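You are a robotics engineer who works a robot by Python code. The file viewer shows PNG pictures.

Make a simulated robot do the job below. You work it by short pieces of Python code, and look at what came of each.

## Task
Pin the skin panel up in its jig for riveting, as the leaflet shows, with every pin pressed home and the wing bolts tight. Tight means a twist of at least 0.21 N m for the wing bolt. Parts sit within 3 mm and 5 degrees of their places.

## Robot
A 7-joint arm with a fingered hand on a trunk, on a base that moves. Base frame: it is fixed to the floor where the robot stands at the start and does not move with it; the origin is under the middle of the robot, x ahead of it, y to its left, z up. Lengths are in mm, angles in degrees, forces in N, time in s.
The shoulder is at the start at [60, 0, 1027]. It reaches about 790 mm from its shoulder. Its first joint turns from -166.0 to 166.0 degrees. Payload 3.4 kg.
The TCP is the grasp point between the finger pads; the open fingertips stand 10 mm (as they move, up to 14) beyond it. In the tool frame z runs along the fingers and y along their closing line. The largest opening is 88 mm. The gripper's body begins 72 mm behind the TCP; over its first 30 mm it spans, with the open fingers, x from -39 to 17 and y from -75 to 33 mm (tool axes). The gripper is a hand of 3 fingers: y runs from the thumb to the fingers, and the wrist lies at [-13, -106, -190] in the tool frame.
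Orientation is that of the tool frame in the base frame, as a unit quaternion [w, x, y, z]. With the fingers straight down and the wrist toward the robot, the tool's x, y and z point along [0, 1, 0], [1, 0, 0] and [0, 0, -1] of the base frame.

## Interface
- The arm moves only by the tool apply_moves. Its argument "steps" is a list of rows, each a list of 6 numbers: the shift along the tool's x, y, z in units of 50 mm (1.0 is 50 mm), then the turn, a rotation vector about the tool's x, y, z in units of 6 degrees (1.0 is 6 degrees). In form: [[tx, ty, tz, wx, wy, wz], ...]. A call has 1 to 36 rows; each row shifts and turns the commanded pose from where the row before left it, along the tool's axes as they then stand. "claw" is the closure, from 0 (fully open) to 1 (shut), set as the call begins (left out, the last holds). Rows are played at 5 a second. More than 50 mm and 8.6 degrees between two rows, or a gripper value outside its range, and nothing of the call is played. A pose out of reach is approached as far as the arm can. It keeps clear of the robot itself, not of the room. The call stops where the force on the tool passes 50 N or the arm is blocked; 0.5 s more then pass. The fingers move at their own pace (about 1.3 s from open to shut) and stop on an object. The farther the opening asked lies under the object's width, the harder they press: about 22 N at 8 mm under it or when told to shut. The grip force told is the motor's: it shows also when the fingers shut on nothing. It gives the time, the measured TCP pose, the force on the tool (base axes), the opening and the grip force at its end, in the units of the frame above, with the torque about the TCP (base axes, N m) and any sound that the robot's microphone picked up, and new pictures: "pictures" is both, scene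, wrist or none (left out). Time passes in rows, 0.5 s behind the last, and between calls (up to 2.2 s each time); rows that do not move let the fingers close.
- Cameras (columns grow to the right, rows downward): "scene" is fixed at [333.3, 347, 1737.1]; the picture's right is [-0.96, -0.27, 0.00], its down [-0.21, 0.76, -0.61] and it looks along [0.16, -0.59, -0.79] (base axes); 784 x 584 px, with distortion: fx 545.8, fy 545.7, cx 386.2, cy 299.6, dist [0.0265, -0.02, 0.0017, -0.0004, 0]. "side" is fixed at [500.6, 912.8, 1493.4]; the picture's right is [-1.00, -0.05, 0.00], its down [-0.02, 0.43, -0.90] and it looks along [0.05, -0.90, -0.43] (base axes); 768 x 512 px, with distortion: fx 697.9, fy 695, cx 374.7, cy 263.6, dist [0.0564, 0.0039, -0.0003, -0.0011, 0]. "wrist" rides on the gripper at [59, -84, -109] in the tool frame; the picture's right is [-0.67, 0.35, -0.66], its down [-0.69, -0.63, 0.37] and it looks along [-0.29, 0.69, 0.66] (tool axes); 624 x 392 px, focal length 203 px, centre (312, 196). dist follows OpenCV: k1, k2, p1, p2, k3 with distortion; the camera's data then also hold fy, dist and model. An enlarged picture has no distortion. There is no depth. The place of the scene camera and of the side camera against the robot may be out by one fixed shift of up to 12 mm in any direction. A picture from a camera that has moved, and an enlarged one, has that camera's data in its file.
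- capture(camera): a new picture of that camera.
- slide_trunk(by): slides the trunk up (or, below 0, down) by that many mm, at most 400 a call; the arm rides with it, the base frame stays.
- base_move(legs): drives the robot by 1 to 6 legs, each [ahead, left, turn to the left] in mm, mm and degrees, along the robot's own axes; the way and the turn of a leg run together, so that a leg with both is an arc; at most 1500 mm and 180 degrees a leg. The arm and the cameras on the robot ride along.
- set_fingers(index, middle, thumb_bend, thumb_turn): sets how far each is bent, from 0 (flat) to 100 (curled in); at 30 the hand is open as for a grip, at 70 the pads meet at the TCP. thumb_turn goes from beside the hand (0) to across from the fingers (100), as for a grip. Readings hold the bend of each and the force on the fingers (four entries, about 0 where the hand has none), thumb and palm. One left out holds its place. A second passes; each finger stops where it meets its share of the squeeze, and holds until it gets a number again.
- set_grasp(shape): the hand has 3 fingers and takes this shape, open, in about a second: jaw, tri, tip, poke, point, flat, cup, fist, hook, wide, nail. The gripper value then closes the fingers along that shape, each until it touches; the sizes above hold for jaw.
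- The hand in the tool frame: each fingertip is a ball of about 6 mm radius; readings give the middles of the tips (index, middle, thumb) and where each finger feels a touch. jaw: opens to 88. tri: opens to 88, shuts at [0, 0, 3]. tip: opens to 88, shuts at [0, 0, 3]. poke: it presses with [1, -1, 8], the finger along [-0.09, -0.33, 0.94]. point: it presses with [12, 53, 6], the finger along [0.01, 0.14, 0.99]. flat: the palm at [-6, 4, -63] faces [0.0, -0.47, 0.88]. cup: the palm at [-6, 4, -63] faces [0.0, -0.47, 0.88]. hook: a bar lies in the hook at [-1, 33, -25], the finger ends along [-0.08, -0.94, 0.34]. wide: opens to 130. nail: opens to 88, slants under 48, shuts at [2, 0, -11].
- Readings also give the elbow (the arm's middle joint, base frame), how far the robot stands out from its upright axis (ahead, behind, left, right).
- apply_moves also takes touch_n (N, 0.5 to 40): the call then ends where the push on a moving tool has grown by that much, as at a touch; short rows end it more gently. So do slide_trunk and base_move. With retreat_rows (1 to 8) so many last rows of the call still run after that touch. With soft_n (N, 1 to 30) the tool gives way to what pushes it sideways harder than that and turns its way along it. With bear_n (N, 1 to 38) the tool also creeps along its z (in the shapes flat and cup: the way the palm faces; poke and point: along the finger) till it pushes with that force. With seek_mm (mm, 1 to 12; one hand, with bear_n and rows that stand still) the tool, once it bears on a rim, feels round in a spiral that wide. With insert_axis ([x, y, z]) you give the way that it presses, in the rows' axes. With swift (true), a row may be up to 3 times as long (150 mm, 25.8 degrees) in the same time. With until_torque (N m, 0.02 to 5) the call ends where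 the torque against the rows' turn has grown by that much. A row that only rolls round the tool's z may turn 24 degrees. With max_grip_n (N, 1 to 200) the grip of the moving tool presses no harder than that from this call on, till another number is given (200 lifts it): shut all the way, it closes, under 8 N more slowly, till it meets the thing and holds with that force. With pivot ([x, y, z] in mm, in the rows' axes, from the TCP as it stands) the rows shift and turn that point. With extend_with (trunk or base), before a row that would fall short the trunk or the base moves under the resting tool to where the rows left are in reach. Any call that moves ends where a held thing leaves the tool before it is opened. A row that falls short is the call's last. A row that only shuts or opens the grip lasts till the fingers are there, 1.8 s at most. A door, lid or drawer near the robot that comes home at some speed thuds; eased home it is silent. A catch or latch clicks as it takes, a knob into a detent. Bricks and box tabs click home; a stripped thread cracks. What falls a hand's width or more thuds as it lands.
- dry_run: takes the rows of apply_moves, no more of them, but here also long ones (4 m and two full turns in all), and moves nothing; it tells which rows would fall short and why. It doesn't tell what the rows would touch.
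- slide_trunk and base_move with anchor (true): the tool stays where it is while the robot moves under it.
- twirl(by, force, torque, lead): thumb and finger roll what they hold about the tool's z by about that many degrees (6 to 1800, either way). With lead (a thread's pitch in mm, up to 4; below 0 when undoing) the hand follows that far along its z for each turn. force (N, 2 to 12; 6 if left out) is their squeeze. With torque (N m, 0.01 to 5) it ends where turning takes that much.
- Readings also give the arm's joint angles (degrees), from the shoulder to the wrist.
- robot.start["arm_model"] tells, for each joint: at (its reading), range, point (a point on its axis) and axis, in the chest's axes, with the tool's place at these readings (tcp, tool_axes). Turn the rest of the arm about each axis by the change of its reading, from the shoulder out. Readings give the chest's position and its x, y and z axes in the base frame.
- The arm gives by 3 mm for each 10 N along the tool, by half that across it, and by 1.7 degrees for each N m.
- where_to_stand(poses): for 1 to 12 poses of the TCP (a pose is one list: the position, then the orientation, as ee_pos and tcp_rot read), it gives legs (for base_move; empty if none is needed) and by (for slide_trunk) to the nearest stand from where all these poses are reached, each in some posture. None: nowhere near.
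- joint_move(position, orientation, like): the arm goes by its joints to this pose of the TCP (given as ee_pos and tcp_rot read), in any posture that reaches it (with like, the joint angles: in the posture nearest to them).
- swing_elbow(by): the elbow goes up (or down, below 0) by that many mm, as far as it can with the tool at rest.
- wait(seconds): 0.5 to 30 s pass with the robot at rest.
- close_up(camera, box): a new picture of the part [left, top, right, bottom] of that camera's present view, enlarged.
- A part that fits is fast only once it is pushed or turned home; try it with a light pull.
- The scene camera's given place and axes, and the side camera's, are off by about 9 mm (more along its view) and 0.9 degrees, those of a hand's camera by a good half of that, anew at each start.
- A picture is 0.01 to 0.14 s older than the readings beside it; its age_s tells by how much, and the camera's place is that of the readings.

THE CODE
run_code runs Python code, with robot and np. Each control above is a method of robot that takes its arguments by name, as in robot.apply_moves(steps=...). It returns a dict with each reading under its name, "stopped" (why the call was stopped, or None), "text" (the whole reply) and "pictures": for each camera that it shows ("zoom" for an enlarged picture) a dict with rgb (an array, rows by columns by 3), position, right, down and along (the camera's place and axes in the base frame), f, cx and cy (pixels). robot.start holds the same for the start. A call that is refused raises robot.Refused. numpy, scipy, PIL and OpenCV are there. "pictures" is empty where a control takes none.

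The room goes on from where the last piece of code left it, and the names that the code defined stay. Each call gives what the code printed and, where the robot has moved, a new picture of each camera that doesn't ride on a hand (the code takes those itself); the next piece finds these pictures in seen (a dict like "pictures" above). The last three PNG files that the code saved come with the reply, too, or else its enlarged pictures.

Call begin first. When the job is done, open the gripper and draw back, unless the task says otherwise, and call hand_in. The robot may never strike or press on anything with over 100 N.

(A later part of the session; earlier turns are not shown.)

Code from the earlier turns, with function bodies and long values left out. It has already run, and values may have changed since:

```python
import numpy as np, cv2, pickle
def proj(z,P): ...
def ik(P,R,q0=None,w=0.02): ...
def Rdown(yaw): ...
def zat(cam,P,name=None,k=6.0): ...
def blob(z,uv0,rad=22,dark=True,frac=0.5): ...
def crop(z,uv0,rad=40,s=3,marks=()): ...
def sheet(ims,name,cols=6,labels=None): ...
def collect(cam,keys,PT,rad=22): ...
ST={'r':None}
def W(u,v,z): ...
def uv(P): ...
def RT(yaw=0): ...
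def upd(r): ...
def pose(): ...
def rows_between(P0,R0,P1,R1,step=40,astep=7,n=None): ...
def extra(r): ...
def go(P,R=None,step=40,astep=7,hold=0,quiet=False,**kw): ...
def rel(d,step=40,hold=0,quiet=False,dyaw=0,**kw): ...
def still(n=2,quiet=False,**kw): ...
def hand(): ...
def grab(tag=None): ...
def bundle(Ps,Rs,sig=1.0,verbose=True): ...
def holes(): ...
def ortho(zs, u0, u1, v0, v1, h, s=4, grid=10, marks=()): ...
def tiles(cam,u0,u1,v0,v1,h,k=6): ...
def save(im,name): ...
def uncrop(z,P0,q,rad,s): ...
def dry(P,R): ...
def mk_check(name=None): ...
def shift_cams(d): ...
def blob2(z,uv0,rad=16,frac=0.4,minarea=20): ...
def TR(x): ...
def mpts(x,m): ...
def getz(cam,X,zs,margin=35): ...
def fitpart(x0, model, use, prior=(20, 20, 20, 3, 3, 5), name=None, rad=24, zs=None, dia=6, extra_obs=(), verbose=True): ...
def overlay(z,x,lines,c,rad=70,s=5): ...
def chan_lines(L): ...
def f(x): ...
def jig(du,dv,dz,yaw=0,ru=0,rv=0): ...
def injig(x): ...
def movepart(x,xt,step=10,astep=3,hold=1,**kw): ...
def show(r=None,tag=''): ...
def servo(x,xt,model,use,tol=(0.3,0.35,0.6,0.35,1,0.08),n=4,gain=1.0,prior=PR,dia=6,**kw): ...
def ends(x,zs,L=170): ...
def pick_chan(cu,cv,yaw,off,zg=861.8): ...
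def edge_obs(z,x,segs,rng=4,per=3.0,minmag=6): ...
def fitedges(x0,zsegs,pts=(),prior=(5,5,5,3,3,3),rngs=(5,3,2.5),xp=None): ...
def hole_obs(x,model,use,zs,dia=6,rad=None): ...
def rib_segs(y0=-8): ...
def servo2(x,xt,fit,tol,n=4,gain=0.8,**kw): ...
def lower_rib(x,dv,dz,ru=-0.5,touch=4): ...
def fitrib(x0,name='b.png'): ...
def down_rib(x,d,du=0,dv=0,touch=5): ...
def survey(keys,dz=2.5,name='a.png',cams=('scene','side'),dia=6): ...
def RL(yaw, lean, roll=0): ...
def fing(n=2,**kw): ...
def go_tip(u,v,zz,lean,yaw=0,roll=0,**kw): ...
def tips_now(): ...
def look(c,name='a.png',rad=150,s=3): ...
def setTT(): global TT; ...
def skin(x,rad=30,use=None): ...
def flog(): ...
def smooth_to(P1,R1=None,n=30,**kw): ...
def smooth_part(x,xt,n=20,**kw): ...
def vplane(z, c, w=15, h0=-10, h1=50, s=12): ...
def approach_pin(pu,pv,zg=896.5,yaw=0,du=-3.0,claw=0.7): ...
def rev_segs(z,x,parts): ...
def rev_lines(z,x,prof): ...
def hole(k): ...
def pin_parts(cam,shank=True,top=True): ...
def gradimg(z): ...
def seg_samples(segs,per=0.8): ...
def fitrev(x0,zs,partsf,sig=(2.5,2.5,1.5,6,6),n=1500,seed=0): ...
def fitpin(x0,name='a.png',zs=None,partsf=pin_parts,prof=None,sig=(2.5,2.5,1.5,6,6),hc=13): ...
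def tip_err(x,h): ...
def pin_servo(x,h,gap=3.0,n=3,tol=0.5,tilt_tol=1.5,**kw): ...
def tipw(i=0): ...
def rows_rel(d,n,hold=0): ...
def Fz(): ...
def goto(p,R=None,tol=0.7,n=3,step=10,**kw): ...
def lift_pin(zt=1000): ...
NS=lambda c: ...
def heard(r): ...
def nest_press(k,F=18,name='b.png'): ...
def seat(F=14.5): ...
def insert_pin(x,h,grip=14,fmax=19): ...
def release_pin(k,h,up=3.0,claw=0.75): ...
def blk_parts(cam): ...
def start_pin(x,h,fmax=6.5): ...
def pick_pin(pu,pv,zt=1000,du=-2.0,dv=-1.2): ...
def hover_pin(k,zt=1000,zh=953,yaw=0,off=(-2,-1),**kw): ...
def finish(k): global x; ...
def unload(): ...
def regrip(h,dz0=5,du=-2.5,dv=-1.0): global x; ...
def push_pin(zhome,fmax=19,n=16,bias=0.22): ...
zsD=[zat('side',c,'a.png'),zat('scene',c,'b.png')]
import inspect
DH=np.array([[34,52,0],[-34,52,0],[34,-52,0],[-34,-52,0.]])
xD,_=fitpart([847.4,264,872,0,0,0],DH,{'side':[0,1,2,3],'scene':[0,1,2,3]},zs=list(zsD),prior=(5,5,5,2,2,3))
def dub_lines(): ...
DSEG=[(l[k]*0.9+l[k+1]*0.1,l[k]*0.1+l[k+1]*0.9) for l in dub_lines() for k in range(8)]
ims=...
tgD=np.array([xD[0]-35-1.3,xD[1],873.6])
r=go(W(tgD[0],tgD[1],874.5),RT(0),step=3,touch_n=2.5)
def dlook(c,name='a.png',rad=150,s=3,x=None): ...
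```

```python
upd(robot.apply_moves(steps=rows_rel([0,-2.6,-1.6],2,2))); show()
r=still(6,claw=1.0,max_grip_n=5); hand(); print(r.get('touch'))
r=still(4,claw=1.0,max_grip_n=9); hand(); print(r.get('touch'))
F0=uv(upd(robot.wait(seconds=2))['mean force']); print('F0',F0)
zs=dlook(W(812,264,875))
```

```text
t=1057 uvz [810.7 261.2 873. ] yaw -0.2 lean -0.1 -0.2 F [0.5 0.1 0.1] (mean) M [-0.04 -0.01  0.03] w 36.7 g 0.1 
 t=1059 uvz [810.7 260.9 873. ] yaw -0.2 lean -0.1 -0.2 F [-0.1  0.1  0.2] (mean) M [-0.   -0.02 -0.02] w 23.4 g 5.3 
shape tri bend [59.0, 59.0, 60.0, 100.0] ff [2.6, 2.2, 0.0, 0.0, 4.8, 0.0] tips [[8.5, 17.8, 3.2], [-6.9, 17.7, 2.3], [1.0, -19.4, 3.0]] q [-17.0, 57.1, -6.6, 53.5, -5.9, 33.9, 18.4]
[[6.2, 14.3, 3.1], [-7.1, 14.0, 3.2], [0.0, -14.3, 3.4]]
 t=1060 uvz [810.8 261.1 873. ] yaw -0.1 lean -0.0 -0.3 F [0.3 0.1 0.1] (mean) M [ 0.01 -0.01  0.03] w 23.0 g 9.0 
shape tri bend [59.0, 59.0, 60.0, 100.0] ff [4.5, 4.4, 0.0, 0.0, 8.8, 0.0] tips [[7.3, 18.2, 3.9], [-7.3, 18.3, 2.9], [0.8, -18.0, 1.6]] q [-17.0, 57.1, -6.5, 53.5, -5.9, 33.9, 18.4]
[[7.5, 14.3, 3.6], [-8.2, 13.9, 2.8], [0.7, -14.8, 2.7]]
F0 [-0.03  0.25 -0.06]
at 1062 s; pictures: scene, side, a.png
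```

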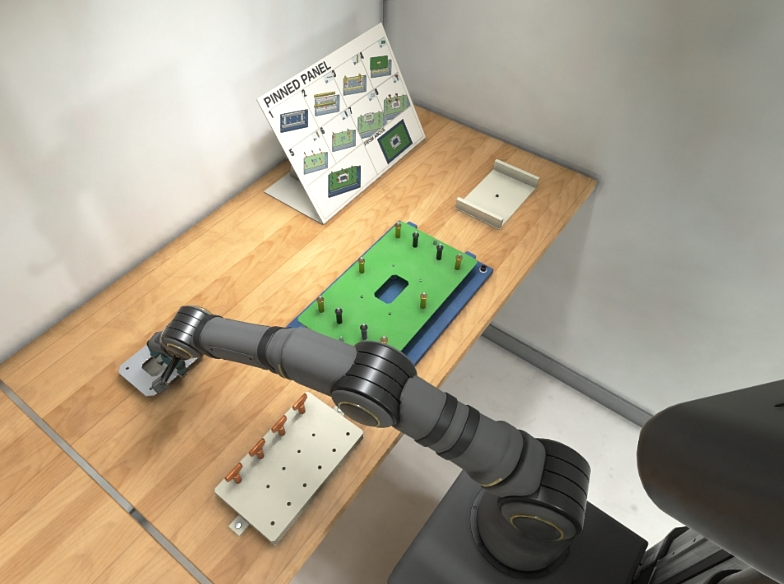

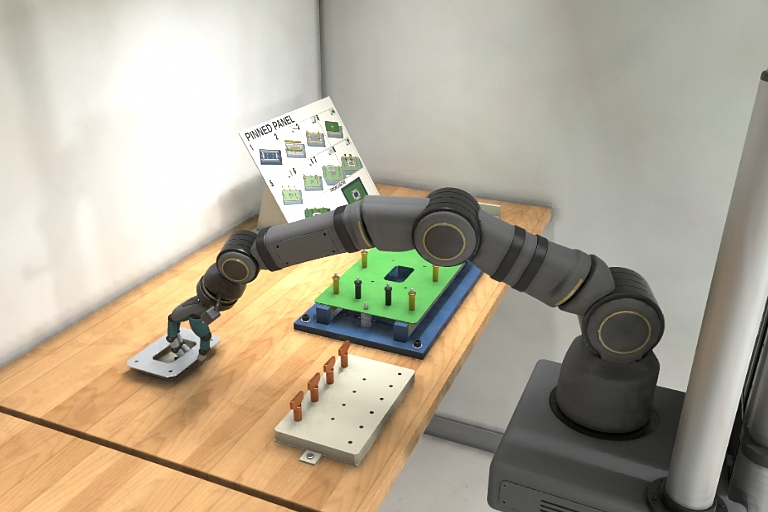

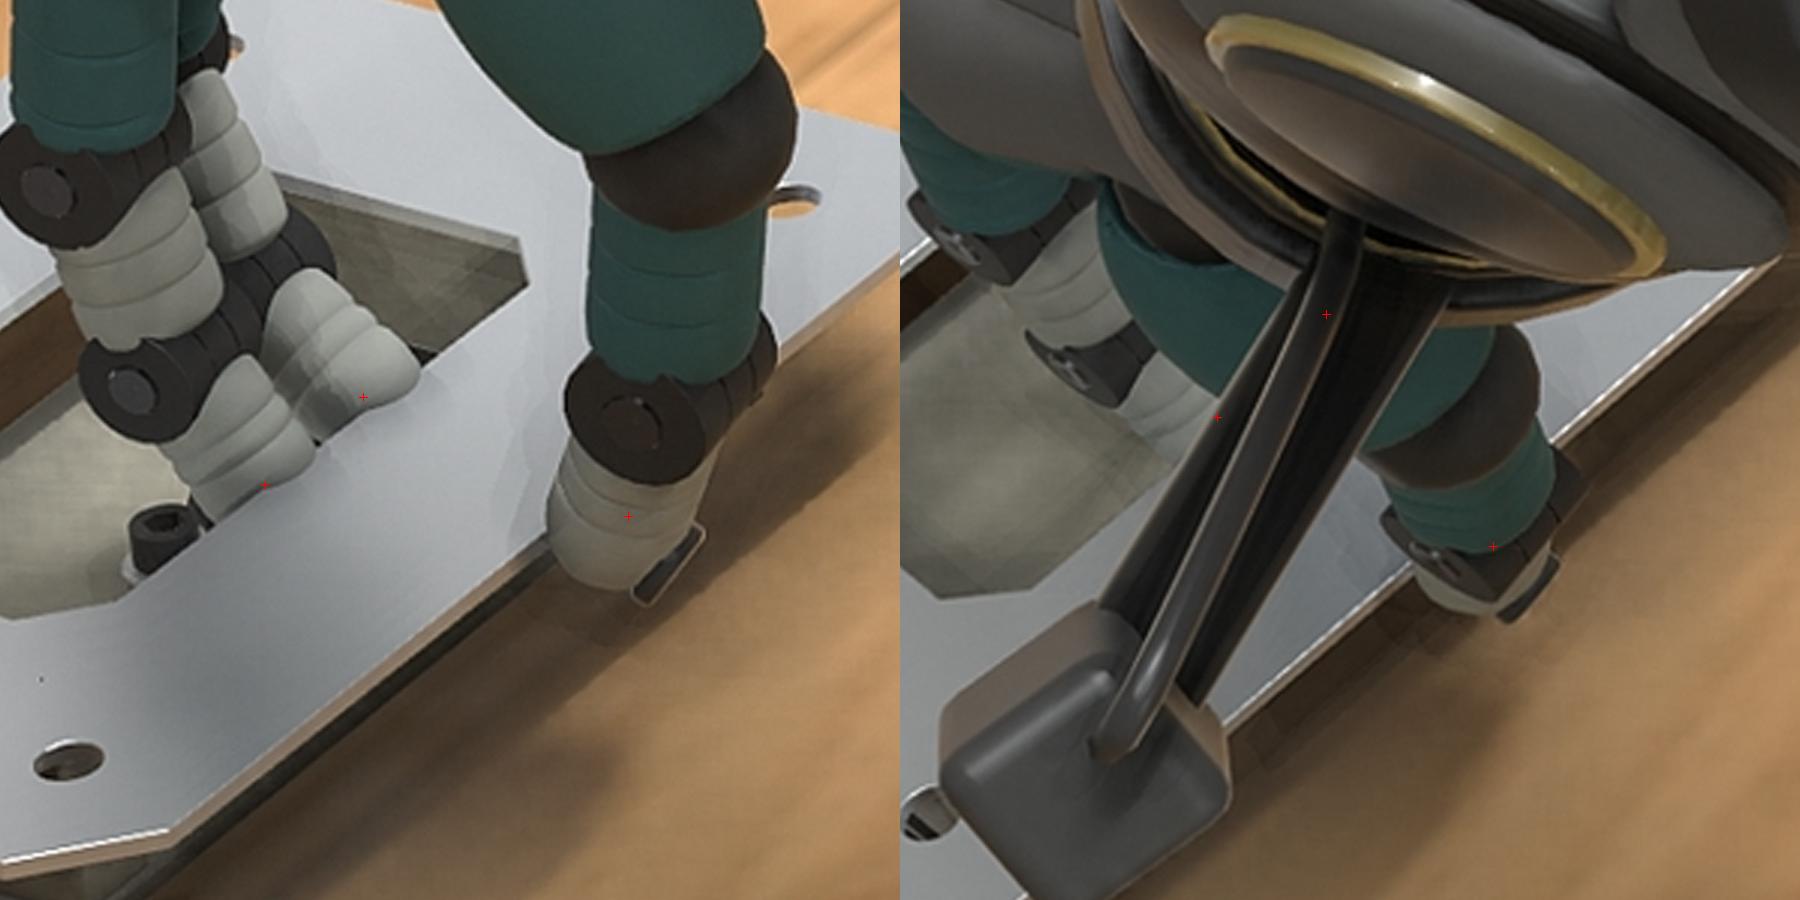

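```python
r=upd(robot.apply_moves(steps=rows_rel([0,0,5],5,2))); show(); hand(); print(r.get('touch'))
r=upd(robot.wait(seconds=3)); print('F',uv(r['mean force'])-F0); hand(); print(r.get('touch'))
def fitdub(x0,name='a.png',prior=(5,5,5,4,4,3),rad=330,s=1,use=None):
    x0=np.array(x0,float); c=mpts(x0,[0,0,0]); zs=[zat('side',c),zat('scene',c)]
    x,zs=fitpart(x0,DH,use or {'side':[0,1,2,3],'scene':[0,1,2,3]},zs=zs,prior=prior,verbose=False)
    pts=hole_obs(x,DH,use or {'side':[0,1,2,3],'scene':[0,1,2,3]},zs)
    x,e,n=fitedges(x,[(z,DSEG) for z in zs[:2]],pts,prior=prior)
    print('doubler',x.round(2),'holes',len(pts),'res %.2f'%e,n)
    if name: sheet([overlay(z,x,dub_lines(),mpts(x,[0,0,0]),rad,s) for z in zs[:2]],name,2)
    return x,zs
x,zs=fitdub(xD+[0,0,4.5,0,0,0],rad=300)
```

```text
t=1063 uvz [810.  262.2 880.1] yaw -0.2 lean -0.1 -0.2 F [ 0.1  0.2 -0.8] (mean) M [-0.02 -0.02  0.04] w 22.9 g 9.4 
shape tri bend [59.0, 59.0, 60.0, 100.0] ff [4.6, 4.1, 0.0, 0.1, 8.6, 0.0] tips [[7.3, 18.2, 3.9], [-7.3, 18.3, 2.9], [-0.1, -18.3, 1.9]] q [-17.0, 56.5, -6.5, 53.6, -5.9, 34.4, 18.3]
[[6.5, 14.4, 2.9], [-7.4, 14.1, 2.6], [-0.4, -14.2, 3.2]]
F [ 0.03 -0.28 -0.46]
shape tri bend [59.0, 59.0, 60.0, 100.0] ff [4.7, 4.1, 0.1, 0.0, 8.6, 0.1] tips [[7.3, 18.2, 3.9], [-7.3, 18.3, 2.9], [-0.1, -18.3, 1.9]] q [-17.0, 56.5, -6.5, 53.6, -5.9, 34.4, 18.3]
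[[6.9, 13.8, 2.3], [-8.0, 13.7, 2.6], [-0.2, -14.8, 2.2]]
doubler [846.35 263.93 876.26  -0.87   1.79   0.3 ] holes 3 res 0.17 251
at 1066 s; pictures: scene, side, a.png
```

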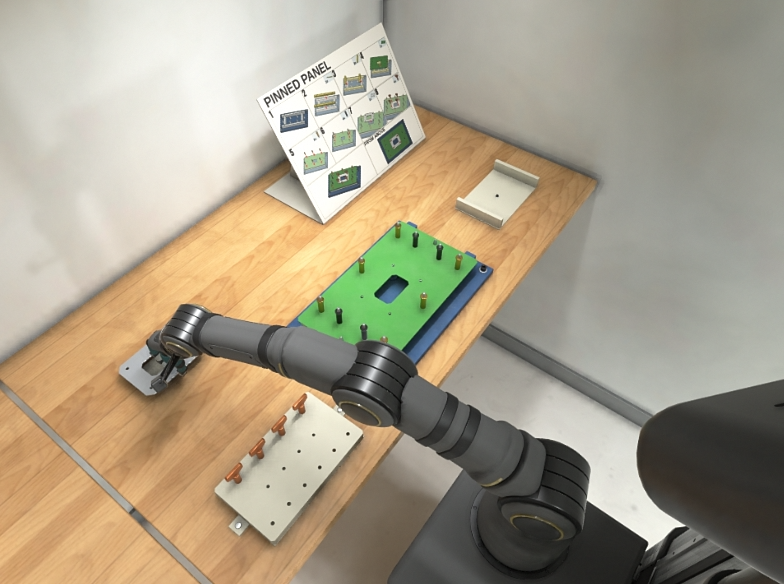

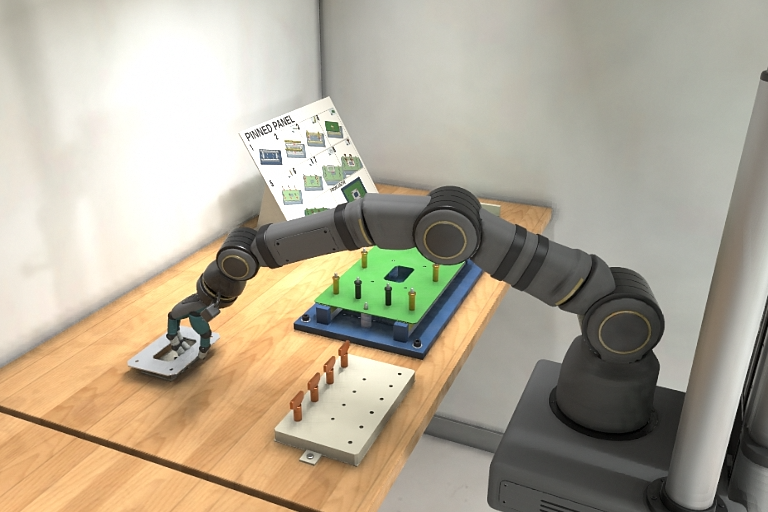

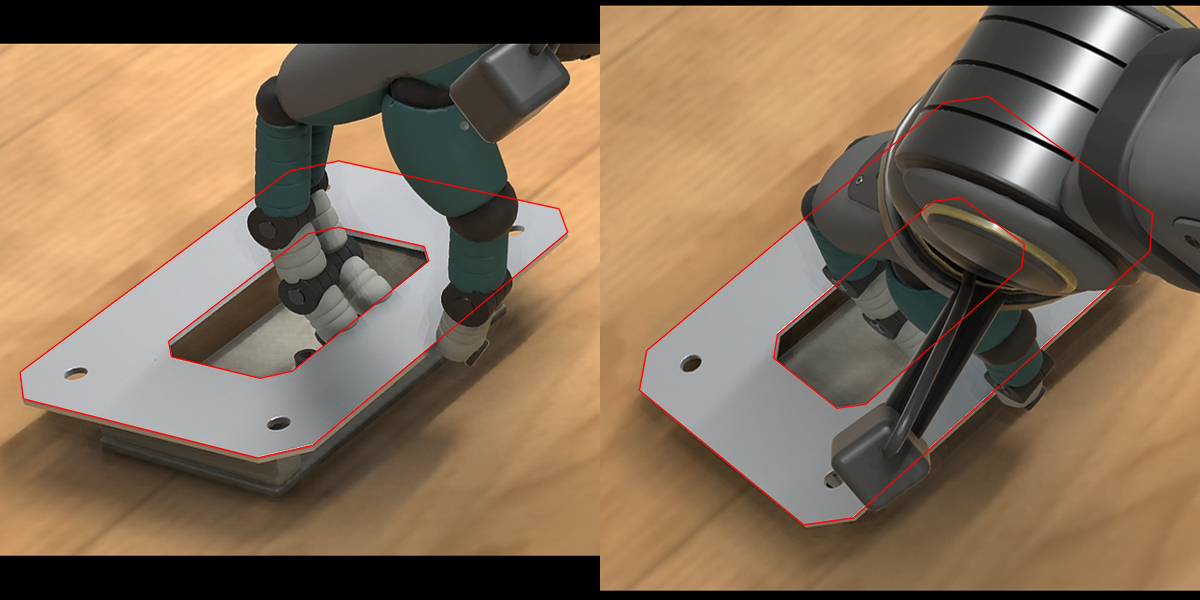

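```python
upd(robot.apply_moves(steps=rows_rel([0,0,3],2,0)+rows_rel([0,12,0],2)+rows_rel([0,-12,0],2,2)))
r=upd(robot.wait(seconds=8)); hand(); print(r.get('touch'))
x,zs=fitdub(x+[0,0,3,0,0,0],rad=300)
```

```text
shape tri bend [59.0, 60.0, 60.0, 100.0] ff [4.9, 3.8, 0.1, 0.1, 8.6, 0.1] tips [[6.6, 16.9, 3.7], [-6.8, 18.1, 2.9], [-0.1, -18.1, 2.3]] q [-17.0, 56.6, -6.5, 52.7, -5.9, 35.2, 18.2]
[[7.0, 13.8, 2.7], [-7.3, 14.5, 3.0], [0.0, -13.9, 3.4]]
doubler [847.24 264.57 879.87  -0.9    1.28  -0.13] holes 3 res 0.18 247
at 1076 s; pictures: scene, side, a.png
```

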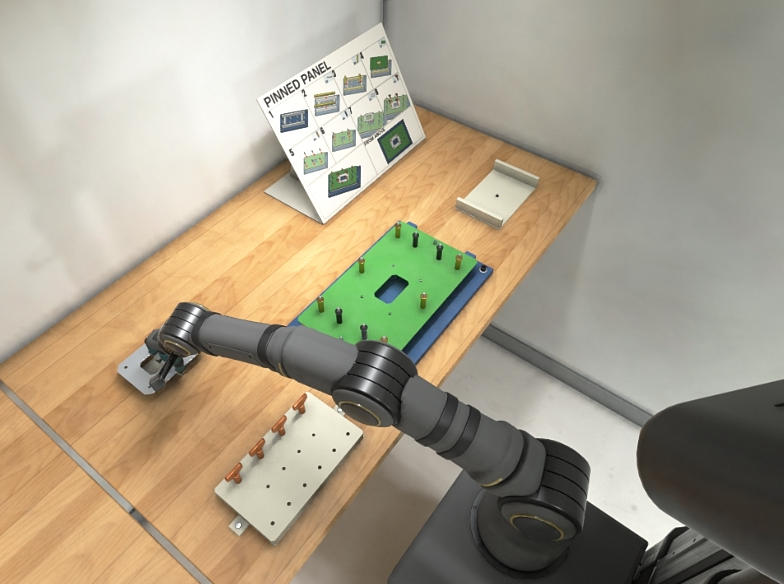

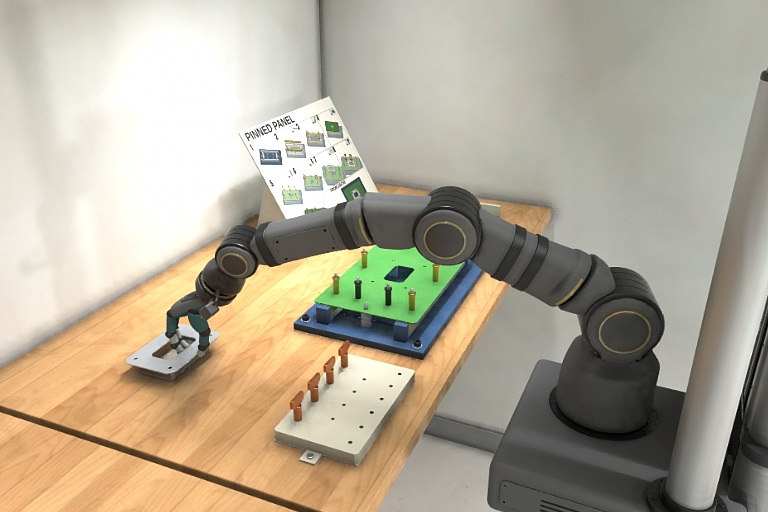

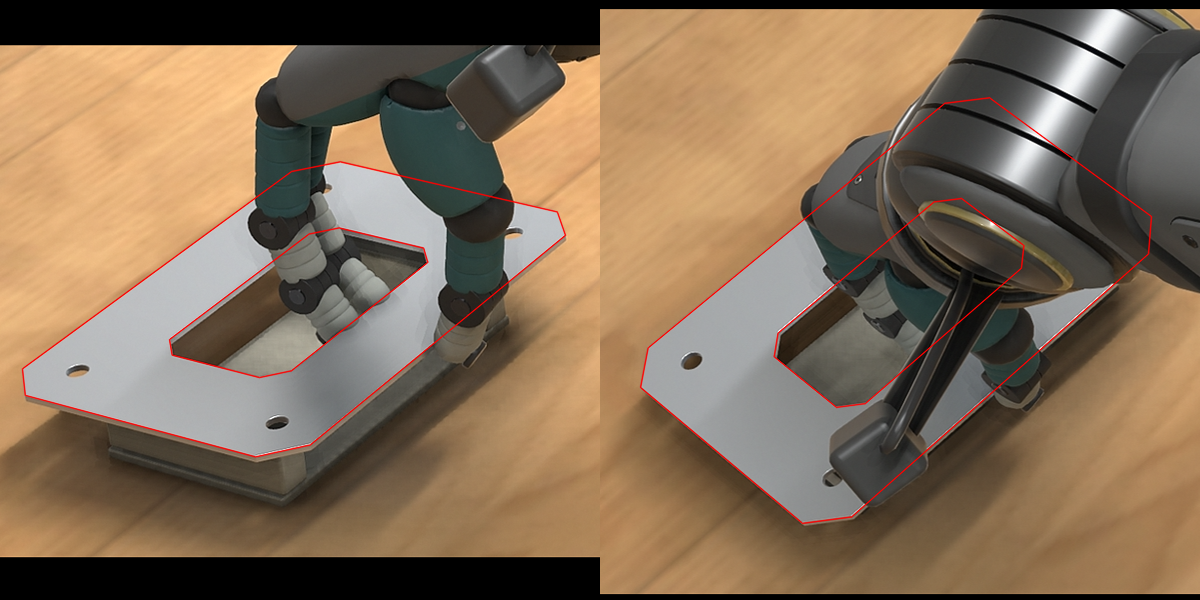

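```python
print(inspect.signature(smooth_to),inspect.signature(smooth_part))
def smooth_rel(d,n,hold=1,**kw):
    P,R=pose(); s=0.5-0.5*np.cos(np.pi*np.arange(n+1)/n); v=R.T@W(*d)/50
    rows=[[float(a) for a in v*(s[i+1]-s[i])]+[0,0,0] for i in range(n)]+[[0]*6]*hold
    r=upd(robot.apply_moves(steps=rows,**kw)); show(); return r
xc=hole('P1')*0+np.mean([hole(k) for k in ('P1','P2','P3','P4')],0); print('centre',xc,[hole(k).round(1) for k in ('P1','P2','P3','P4')])
r=smooth_rel([0,0,88],12); hand()
if not r['stopped']:
    d=np.array([xc[0]+8-x[0],xc[1]+14-x[1],0])
    r=smooth_rel(d,32,hold=2); hand(); print(r.get('touch'))
    x,zs=fitdub(x+np.r_[d+[0,0,88],0,0,0],rad=300)
```

```text
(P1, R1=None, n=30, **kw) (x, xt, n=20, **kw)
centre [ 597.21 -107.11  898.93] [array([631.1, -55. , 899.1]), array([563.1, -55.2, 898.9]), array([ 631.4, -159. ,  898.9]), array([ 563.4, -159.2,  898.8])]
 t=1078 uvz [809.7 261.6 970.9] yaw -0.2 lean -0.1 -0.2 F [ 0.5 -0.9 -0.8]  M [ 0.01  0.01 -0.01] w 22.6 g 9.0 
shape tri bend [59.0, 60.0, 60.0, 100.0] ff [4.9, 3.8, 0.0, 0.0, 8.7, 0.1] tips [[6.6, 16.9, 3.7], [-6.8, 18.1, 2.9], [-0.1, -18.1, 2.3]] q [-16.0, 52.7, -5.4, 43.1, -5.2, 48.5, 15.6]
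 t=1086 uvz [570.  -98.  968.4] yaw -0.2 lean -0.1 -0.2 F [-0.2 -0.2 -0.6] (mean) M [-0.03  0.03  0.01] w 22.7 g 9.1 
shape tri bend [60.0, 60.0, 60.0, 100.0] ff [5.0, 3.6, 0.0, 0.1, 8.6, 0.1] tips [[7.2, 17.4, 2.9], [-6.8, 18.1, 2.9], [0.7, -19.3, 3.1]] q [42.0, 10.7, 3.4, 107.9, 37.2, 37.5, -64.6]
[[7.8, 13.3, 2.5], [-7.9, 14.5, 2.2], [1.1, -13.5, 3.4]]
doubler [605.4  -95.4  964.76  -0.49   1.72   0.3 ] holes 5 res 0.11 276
at 1086 s; pictures: scene, side, a.png
```

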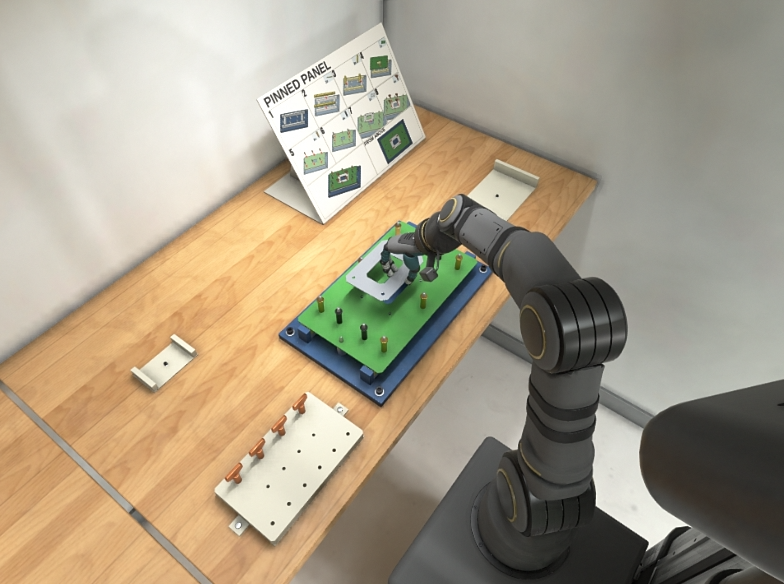

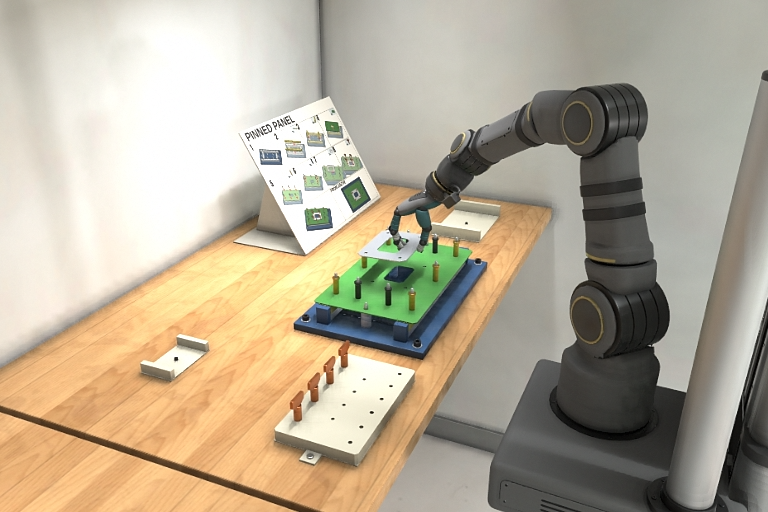

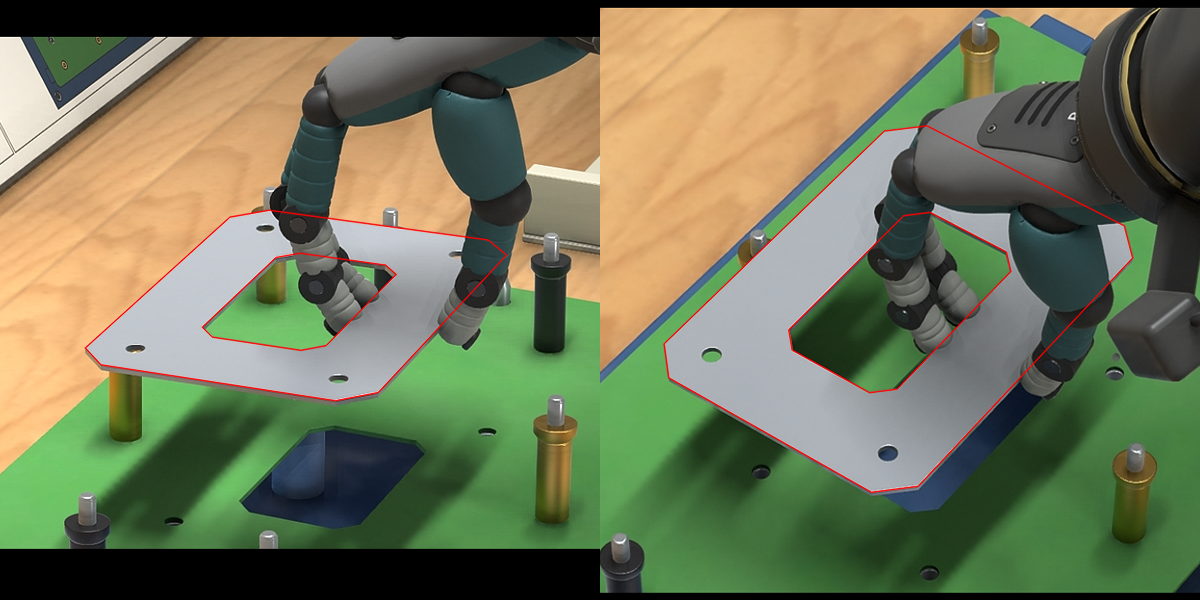

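```python
xt=np.array([xc[0]+8,xc[1]+14,913,0,4.0,0.16])
r=smooth_part(x,xt,n=20); show(); hand()
x,zs=fitdub(xt,rad=300)
zs=look(W(545,-100,925),name='b.png',rad=200,s=2)
```

```text
t=1090 uvz [570.8 -94.8 918.4] yaw -0.1 lean -2.3 0.2 F [-0.2 -0.3 -0.5] (mean) M [0.   0.02 0.  ] w 22.7 g 8.7 
 t=1090 uvz [570.8 -94.8 918.4] yaw -0.1 lean -2.3 0.2 F [-0.2 -0.3 -0.5] (mean) M [0.   0.02 0.  ] w 22.7 g 8.7 
shape tri bend [60.0, 60.0, 60.0, 100.0] ff [4.9, 3.6, 0.0, 0.0, 8.7, 0.1] tips [[7.2, 17.4, 2.9], [-6.8, 18.1, 2.9], [0.7, -19.3, 3.1]] q [41.8, 16.0, 4.4, 110.3, 39.7, 31.8, -68.7]
doubler [605.16 -92.59 912.79  -0.19   3.95   0.31] holes 4 res 0.14 273
at 1090 s; pictures: scene, side, a.png, b.png
```

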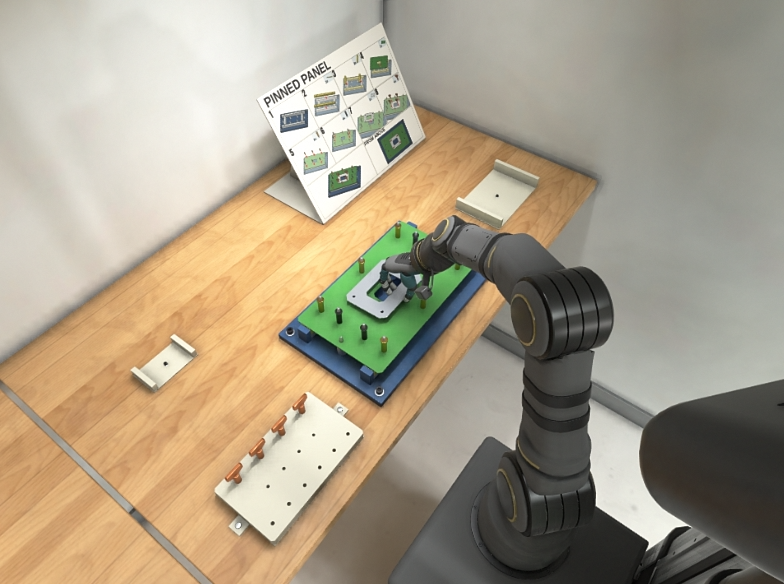

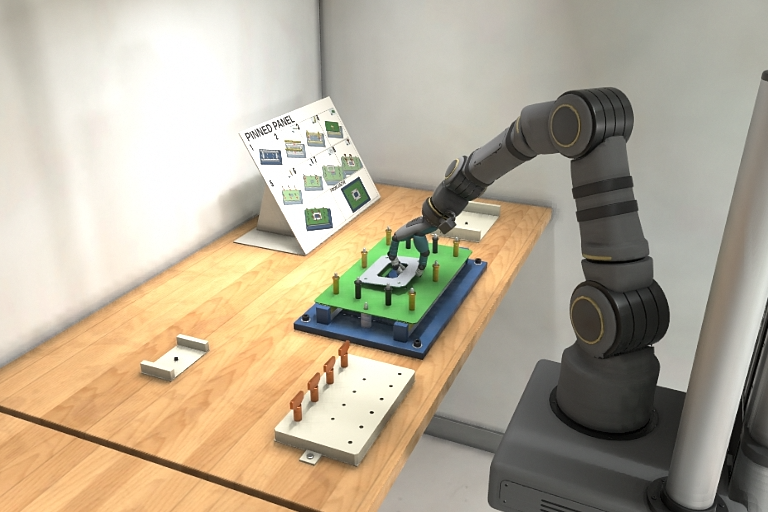

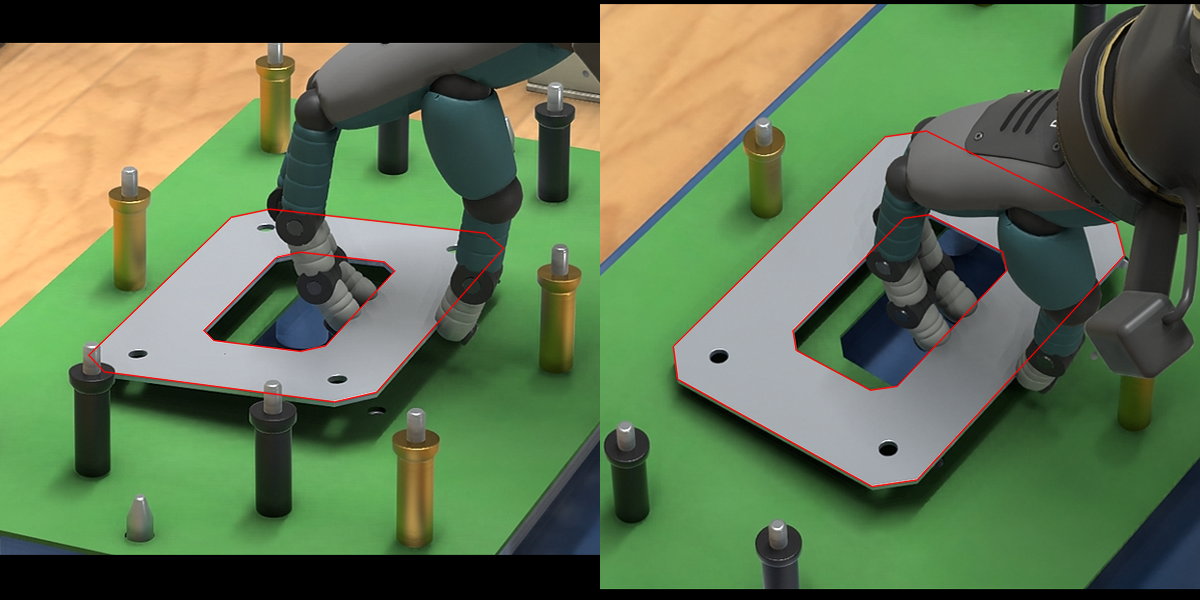

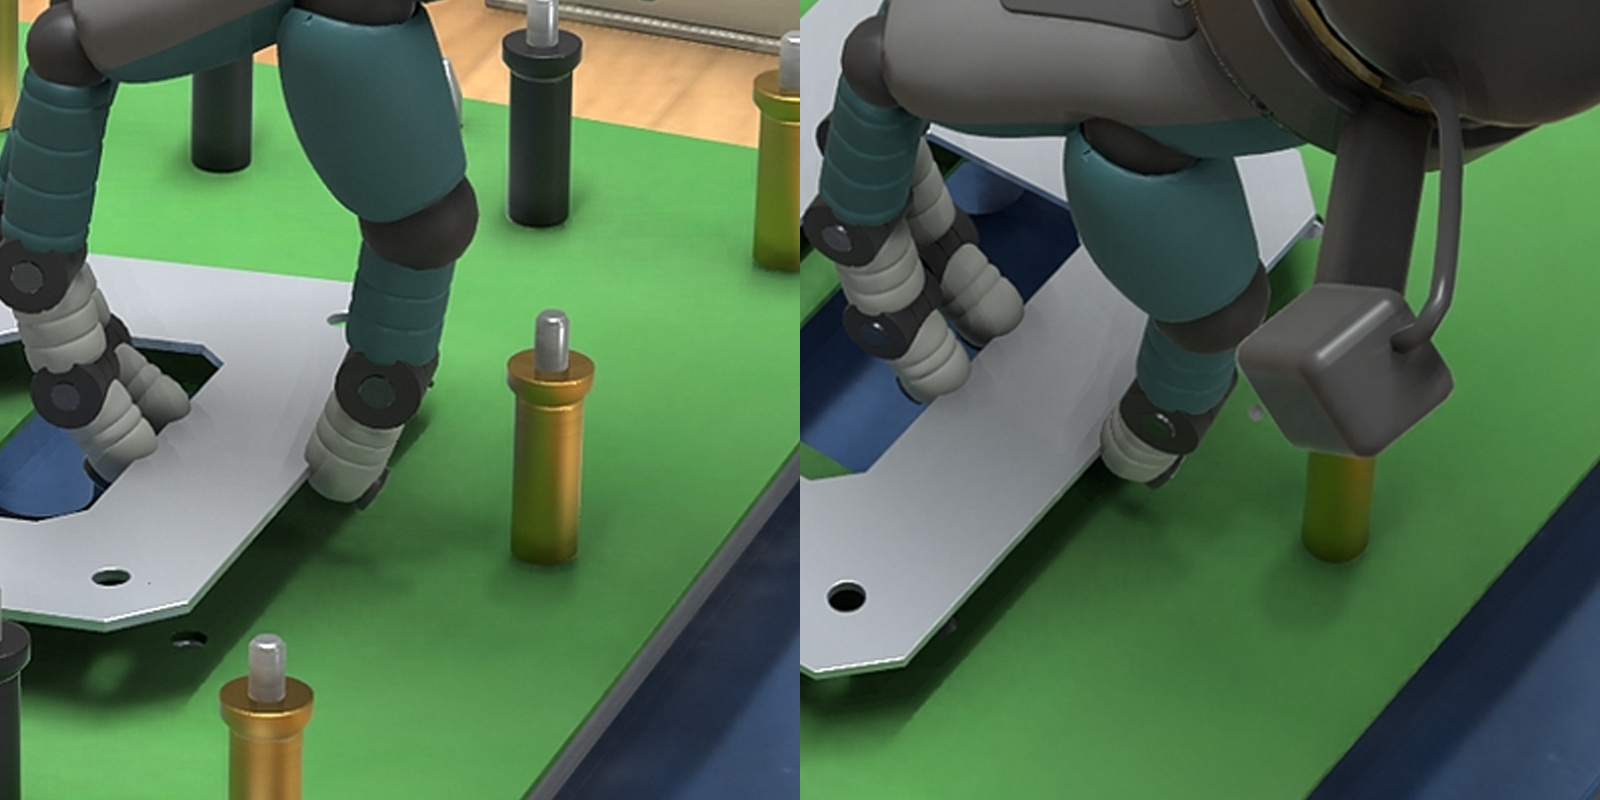

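```python
xt=np.array([xc[0]+7.5,xc[1],909,0,3.8,0.16])
r=smooth_part(x,xt,n=10); hand()
x,zs=fitdub(xt,rad=300,name=None)
xt[2]=905.0
r=movepart(x,xt,step=1,astep=1,hold=2,touch_n=2); hand()
x,zs=fitdub(xt,rad=300)
zs=look(W(555,-107,915),name='b.png',rad=200,s=2)
```

```text
t=1092 uvz [ 568.9 -109.6  914.3] yaw -0.1 lean -1.9 0.5 F [ 0.3  0.1 -0.4] (mean) M [ 0.01 -0.04  0.  ] w 22.7 g 8.7 
shape tri bend [60.0, 60.0, 60.0, 100.0] ff [5.0, 3.6, 0.0, 0.0, 8.6, 0.1] tips [[7.2, 17.4, 2.9], [-6.8, 18.1, 2.9], [0.7, -19.3, 3.1]] q [43.7, 18.1, 4.3, 108.2, 41.1, 32.9, -71.3]
doubler [ 605.   -106.68  909.64    0.15    3.56    0.32] holes 5 res 0.10 280
 t=1094 uvz [ 567.8 -110.1  909.6] yaw -0.7 lean -2.3 0.1 F [-0.3  0.2 -0.6] (mean) M [0.03 0.01 0.03] w 22.7 g 8.9 
shape tri bend [60.0, 60.0, 60.0, 100.0] ff [5.0, 3.6, 0.0, 0.1, 8.6, 0.0] tips [[7.2, 17.4, 2.9], [-6.8, 18.1, 2.9], [0.7, -19.3, 3.1]] q [43.3, 18.5, 4.2, 108.6, 40.7, 31.9, -70.9]
doubler [ 604.28 -107.42  904.59   -0.18    3.98   -0.19] holes 4 res 0.07 265
at 1094 s; pictures: scene, side, a.png, b.png
```

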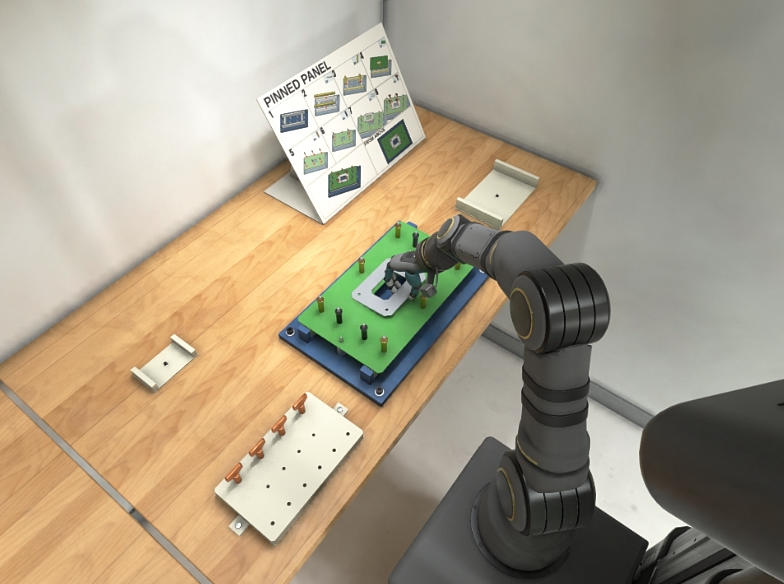

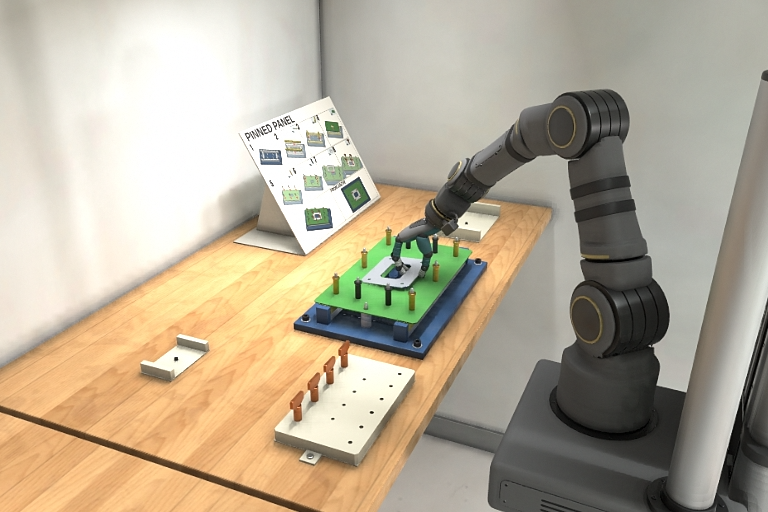

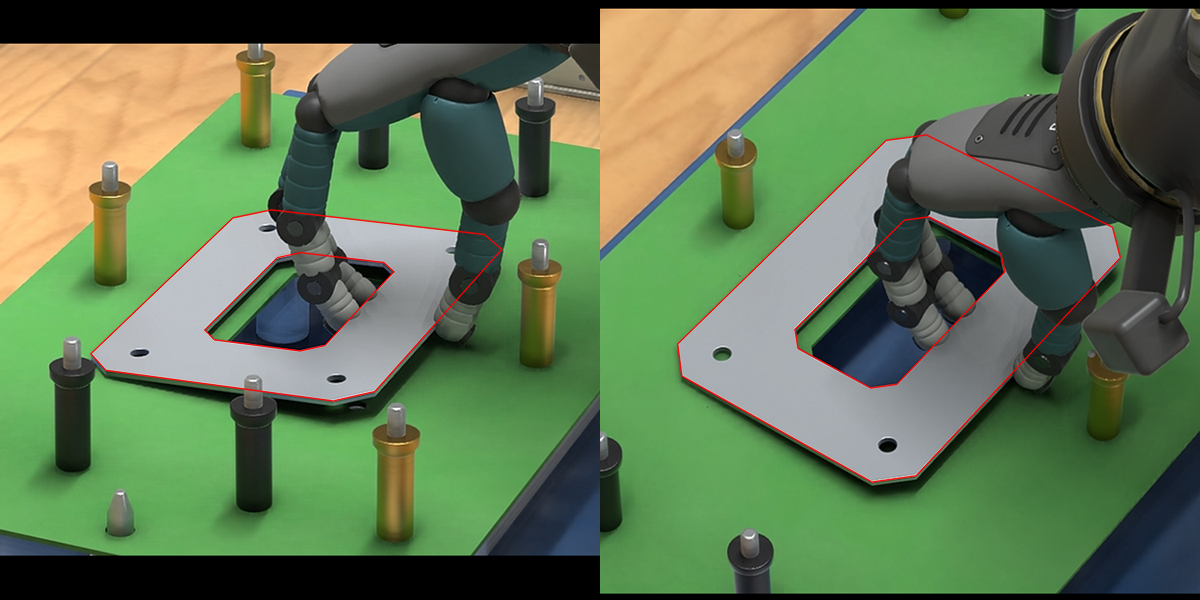

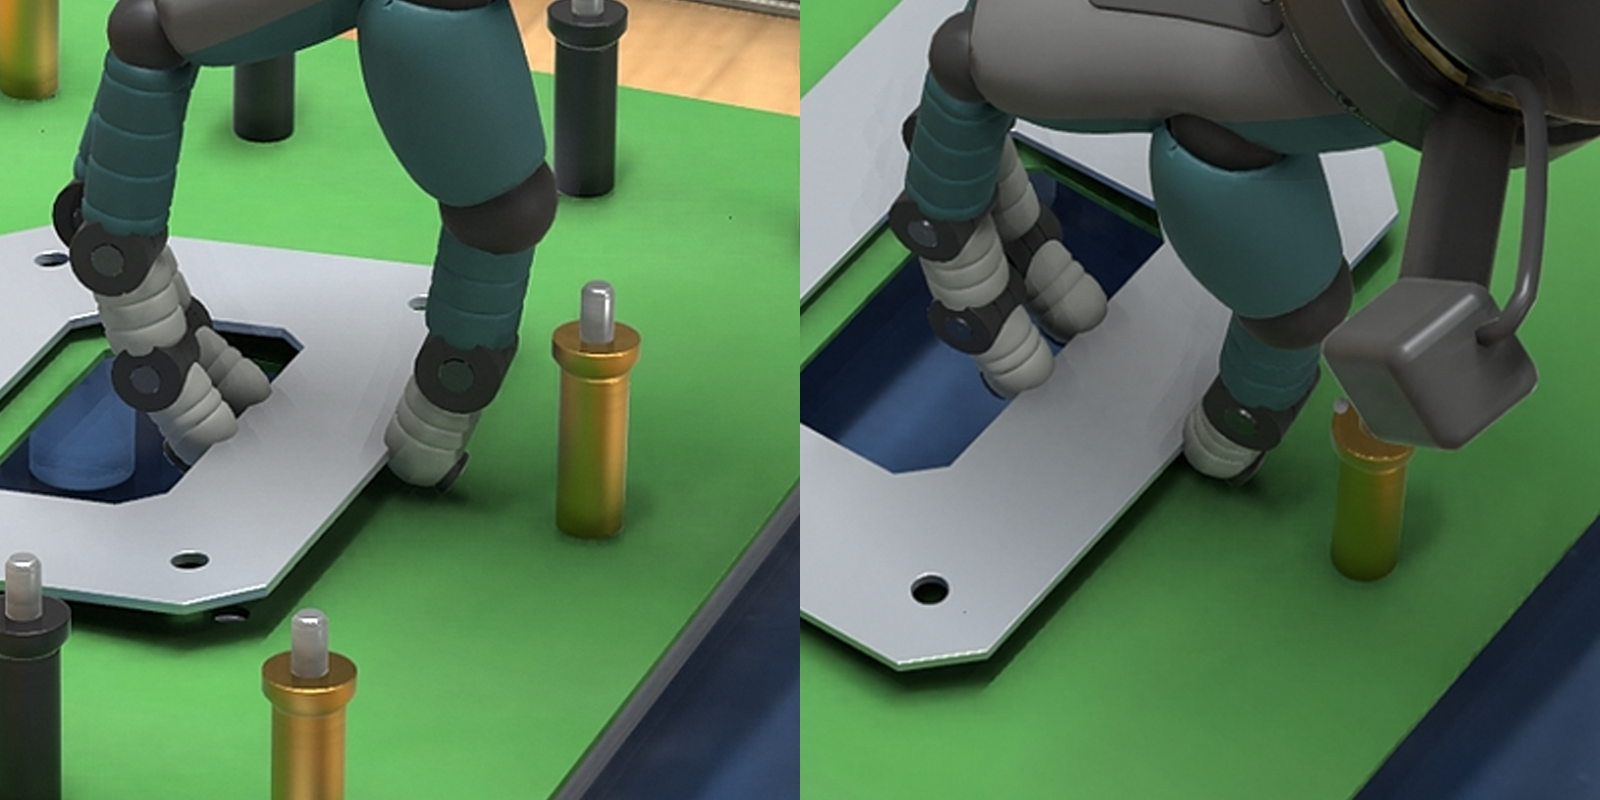

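```python
r=still(4,claw=1.0,max_grip_n=3); hand()
r=still(6,claw=0.665); hand(); print(heard(r))
x,zs=fitdub(np.array([x[0],x[1],901.2,0,0,0]),rad=300)
print('offset',(x[:2]-xc[:2]).round(2))
```

```text
t=1095 uvz [ 567.9 -110.2  909.8] yaw -0.7 lean -2.3 0.1 F [ 0.2  0.  -0.2] (mean) M [-0.03  0.02  0.03] w 23.2 g 2.9 
shape tri bend [59.0, 59.0, 60.0, 100.0] ff [2.0, 1.6, 0.1, 0.1, 3.6, 0.0] tips [[6.8, 18.5, 4.0], [-6.9, 18.9, 3.6], [0.7, -19.3, 3.1]] q [43.3, 18.5, 4.2, 108.6, 40.8, 31.9, -70.9]
 t=1097 uvz [ 568.3 -110.8  910.9] yaw -0.7 lean -2.3 0.1 F [ 0.1  0.  -0.1] (mean) M [-0.02  0.02  0.01] w 26.9 g 0.0 
shape tri bend [57.0, 57.0, 58.0, 100.0] ff [0.1, 0.0, 0.1, 0.0, 0.0, 0.0] tips [[7.1, 19.9, 3.7], [-7.4, 19.5, 4.3], [-0.6, -22.0, 3.0]] q [43.4, 18.6, 4.2, 108.4, 40.7, 31.9, -70.9]
[]
doubler [ 604.02 -107.5   900.99    0.08   -0.18   -0.37] holes 4 res 0.10 290
offset [ 6.81 -0.39]
at 1097 s; pictures: scene, side, a.png
```

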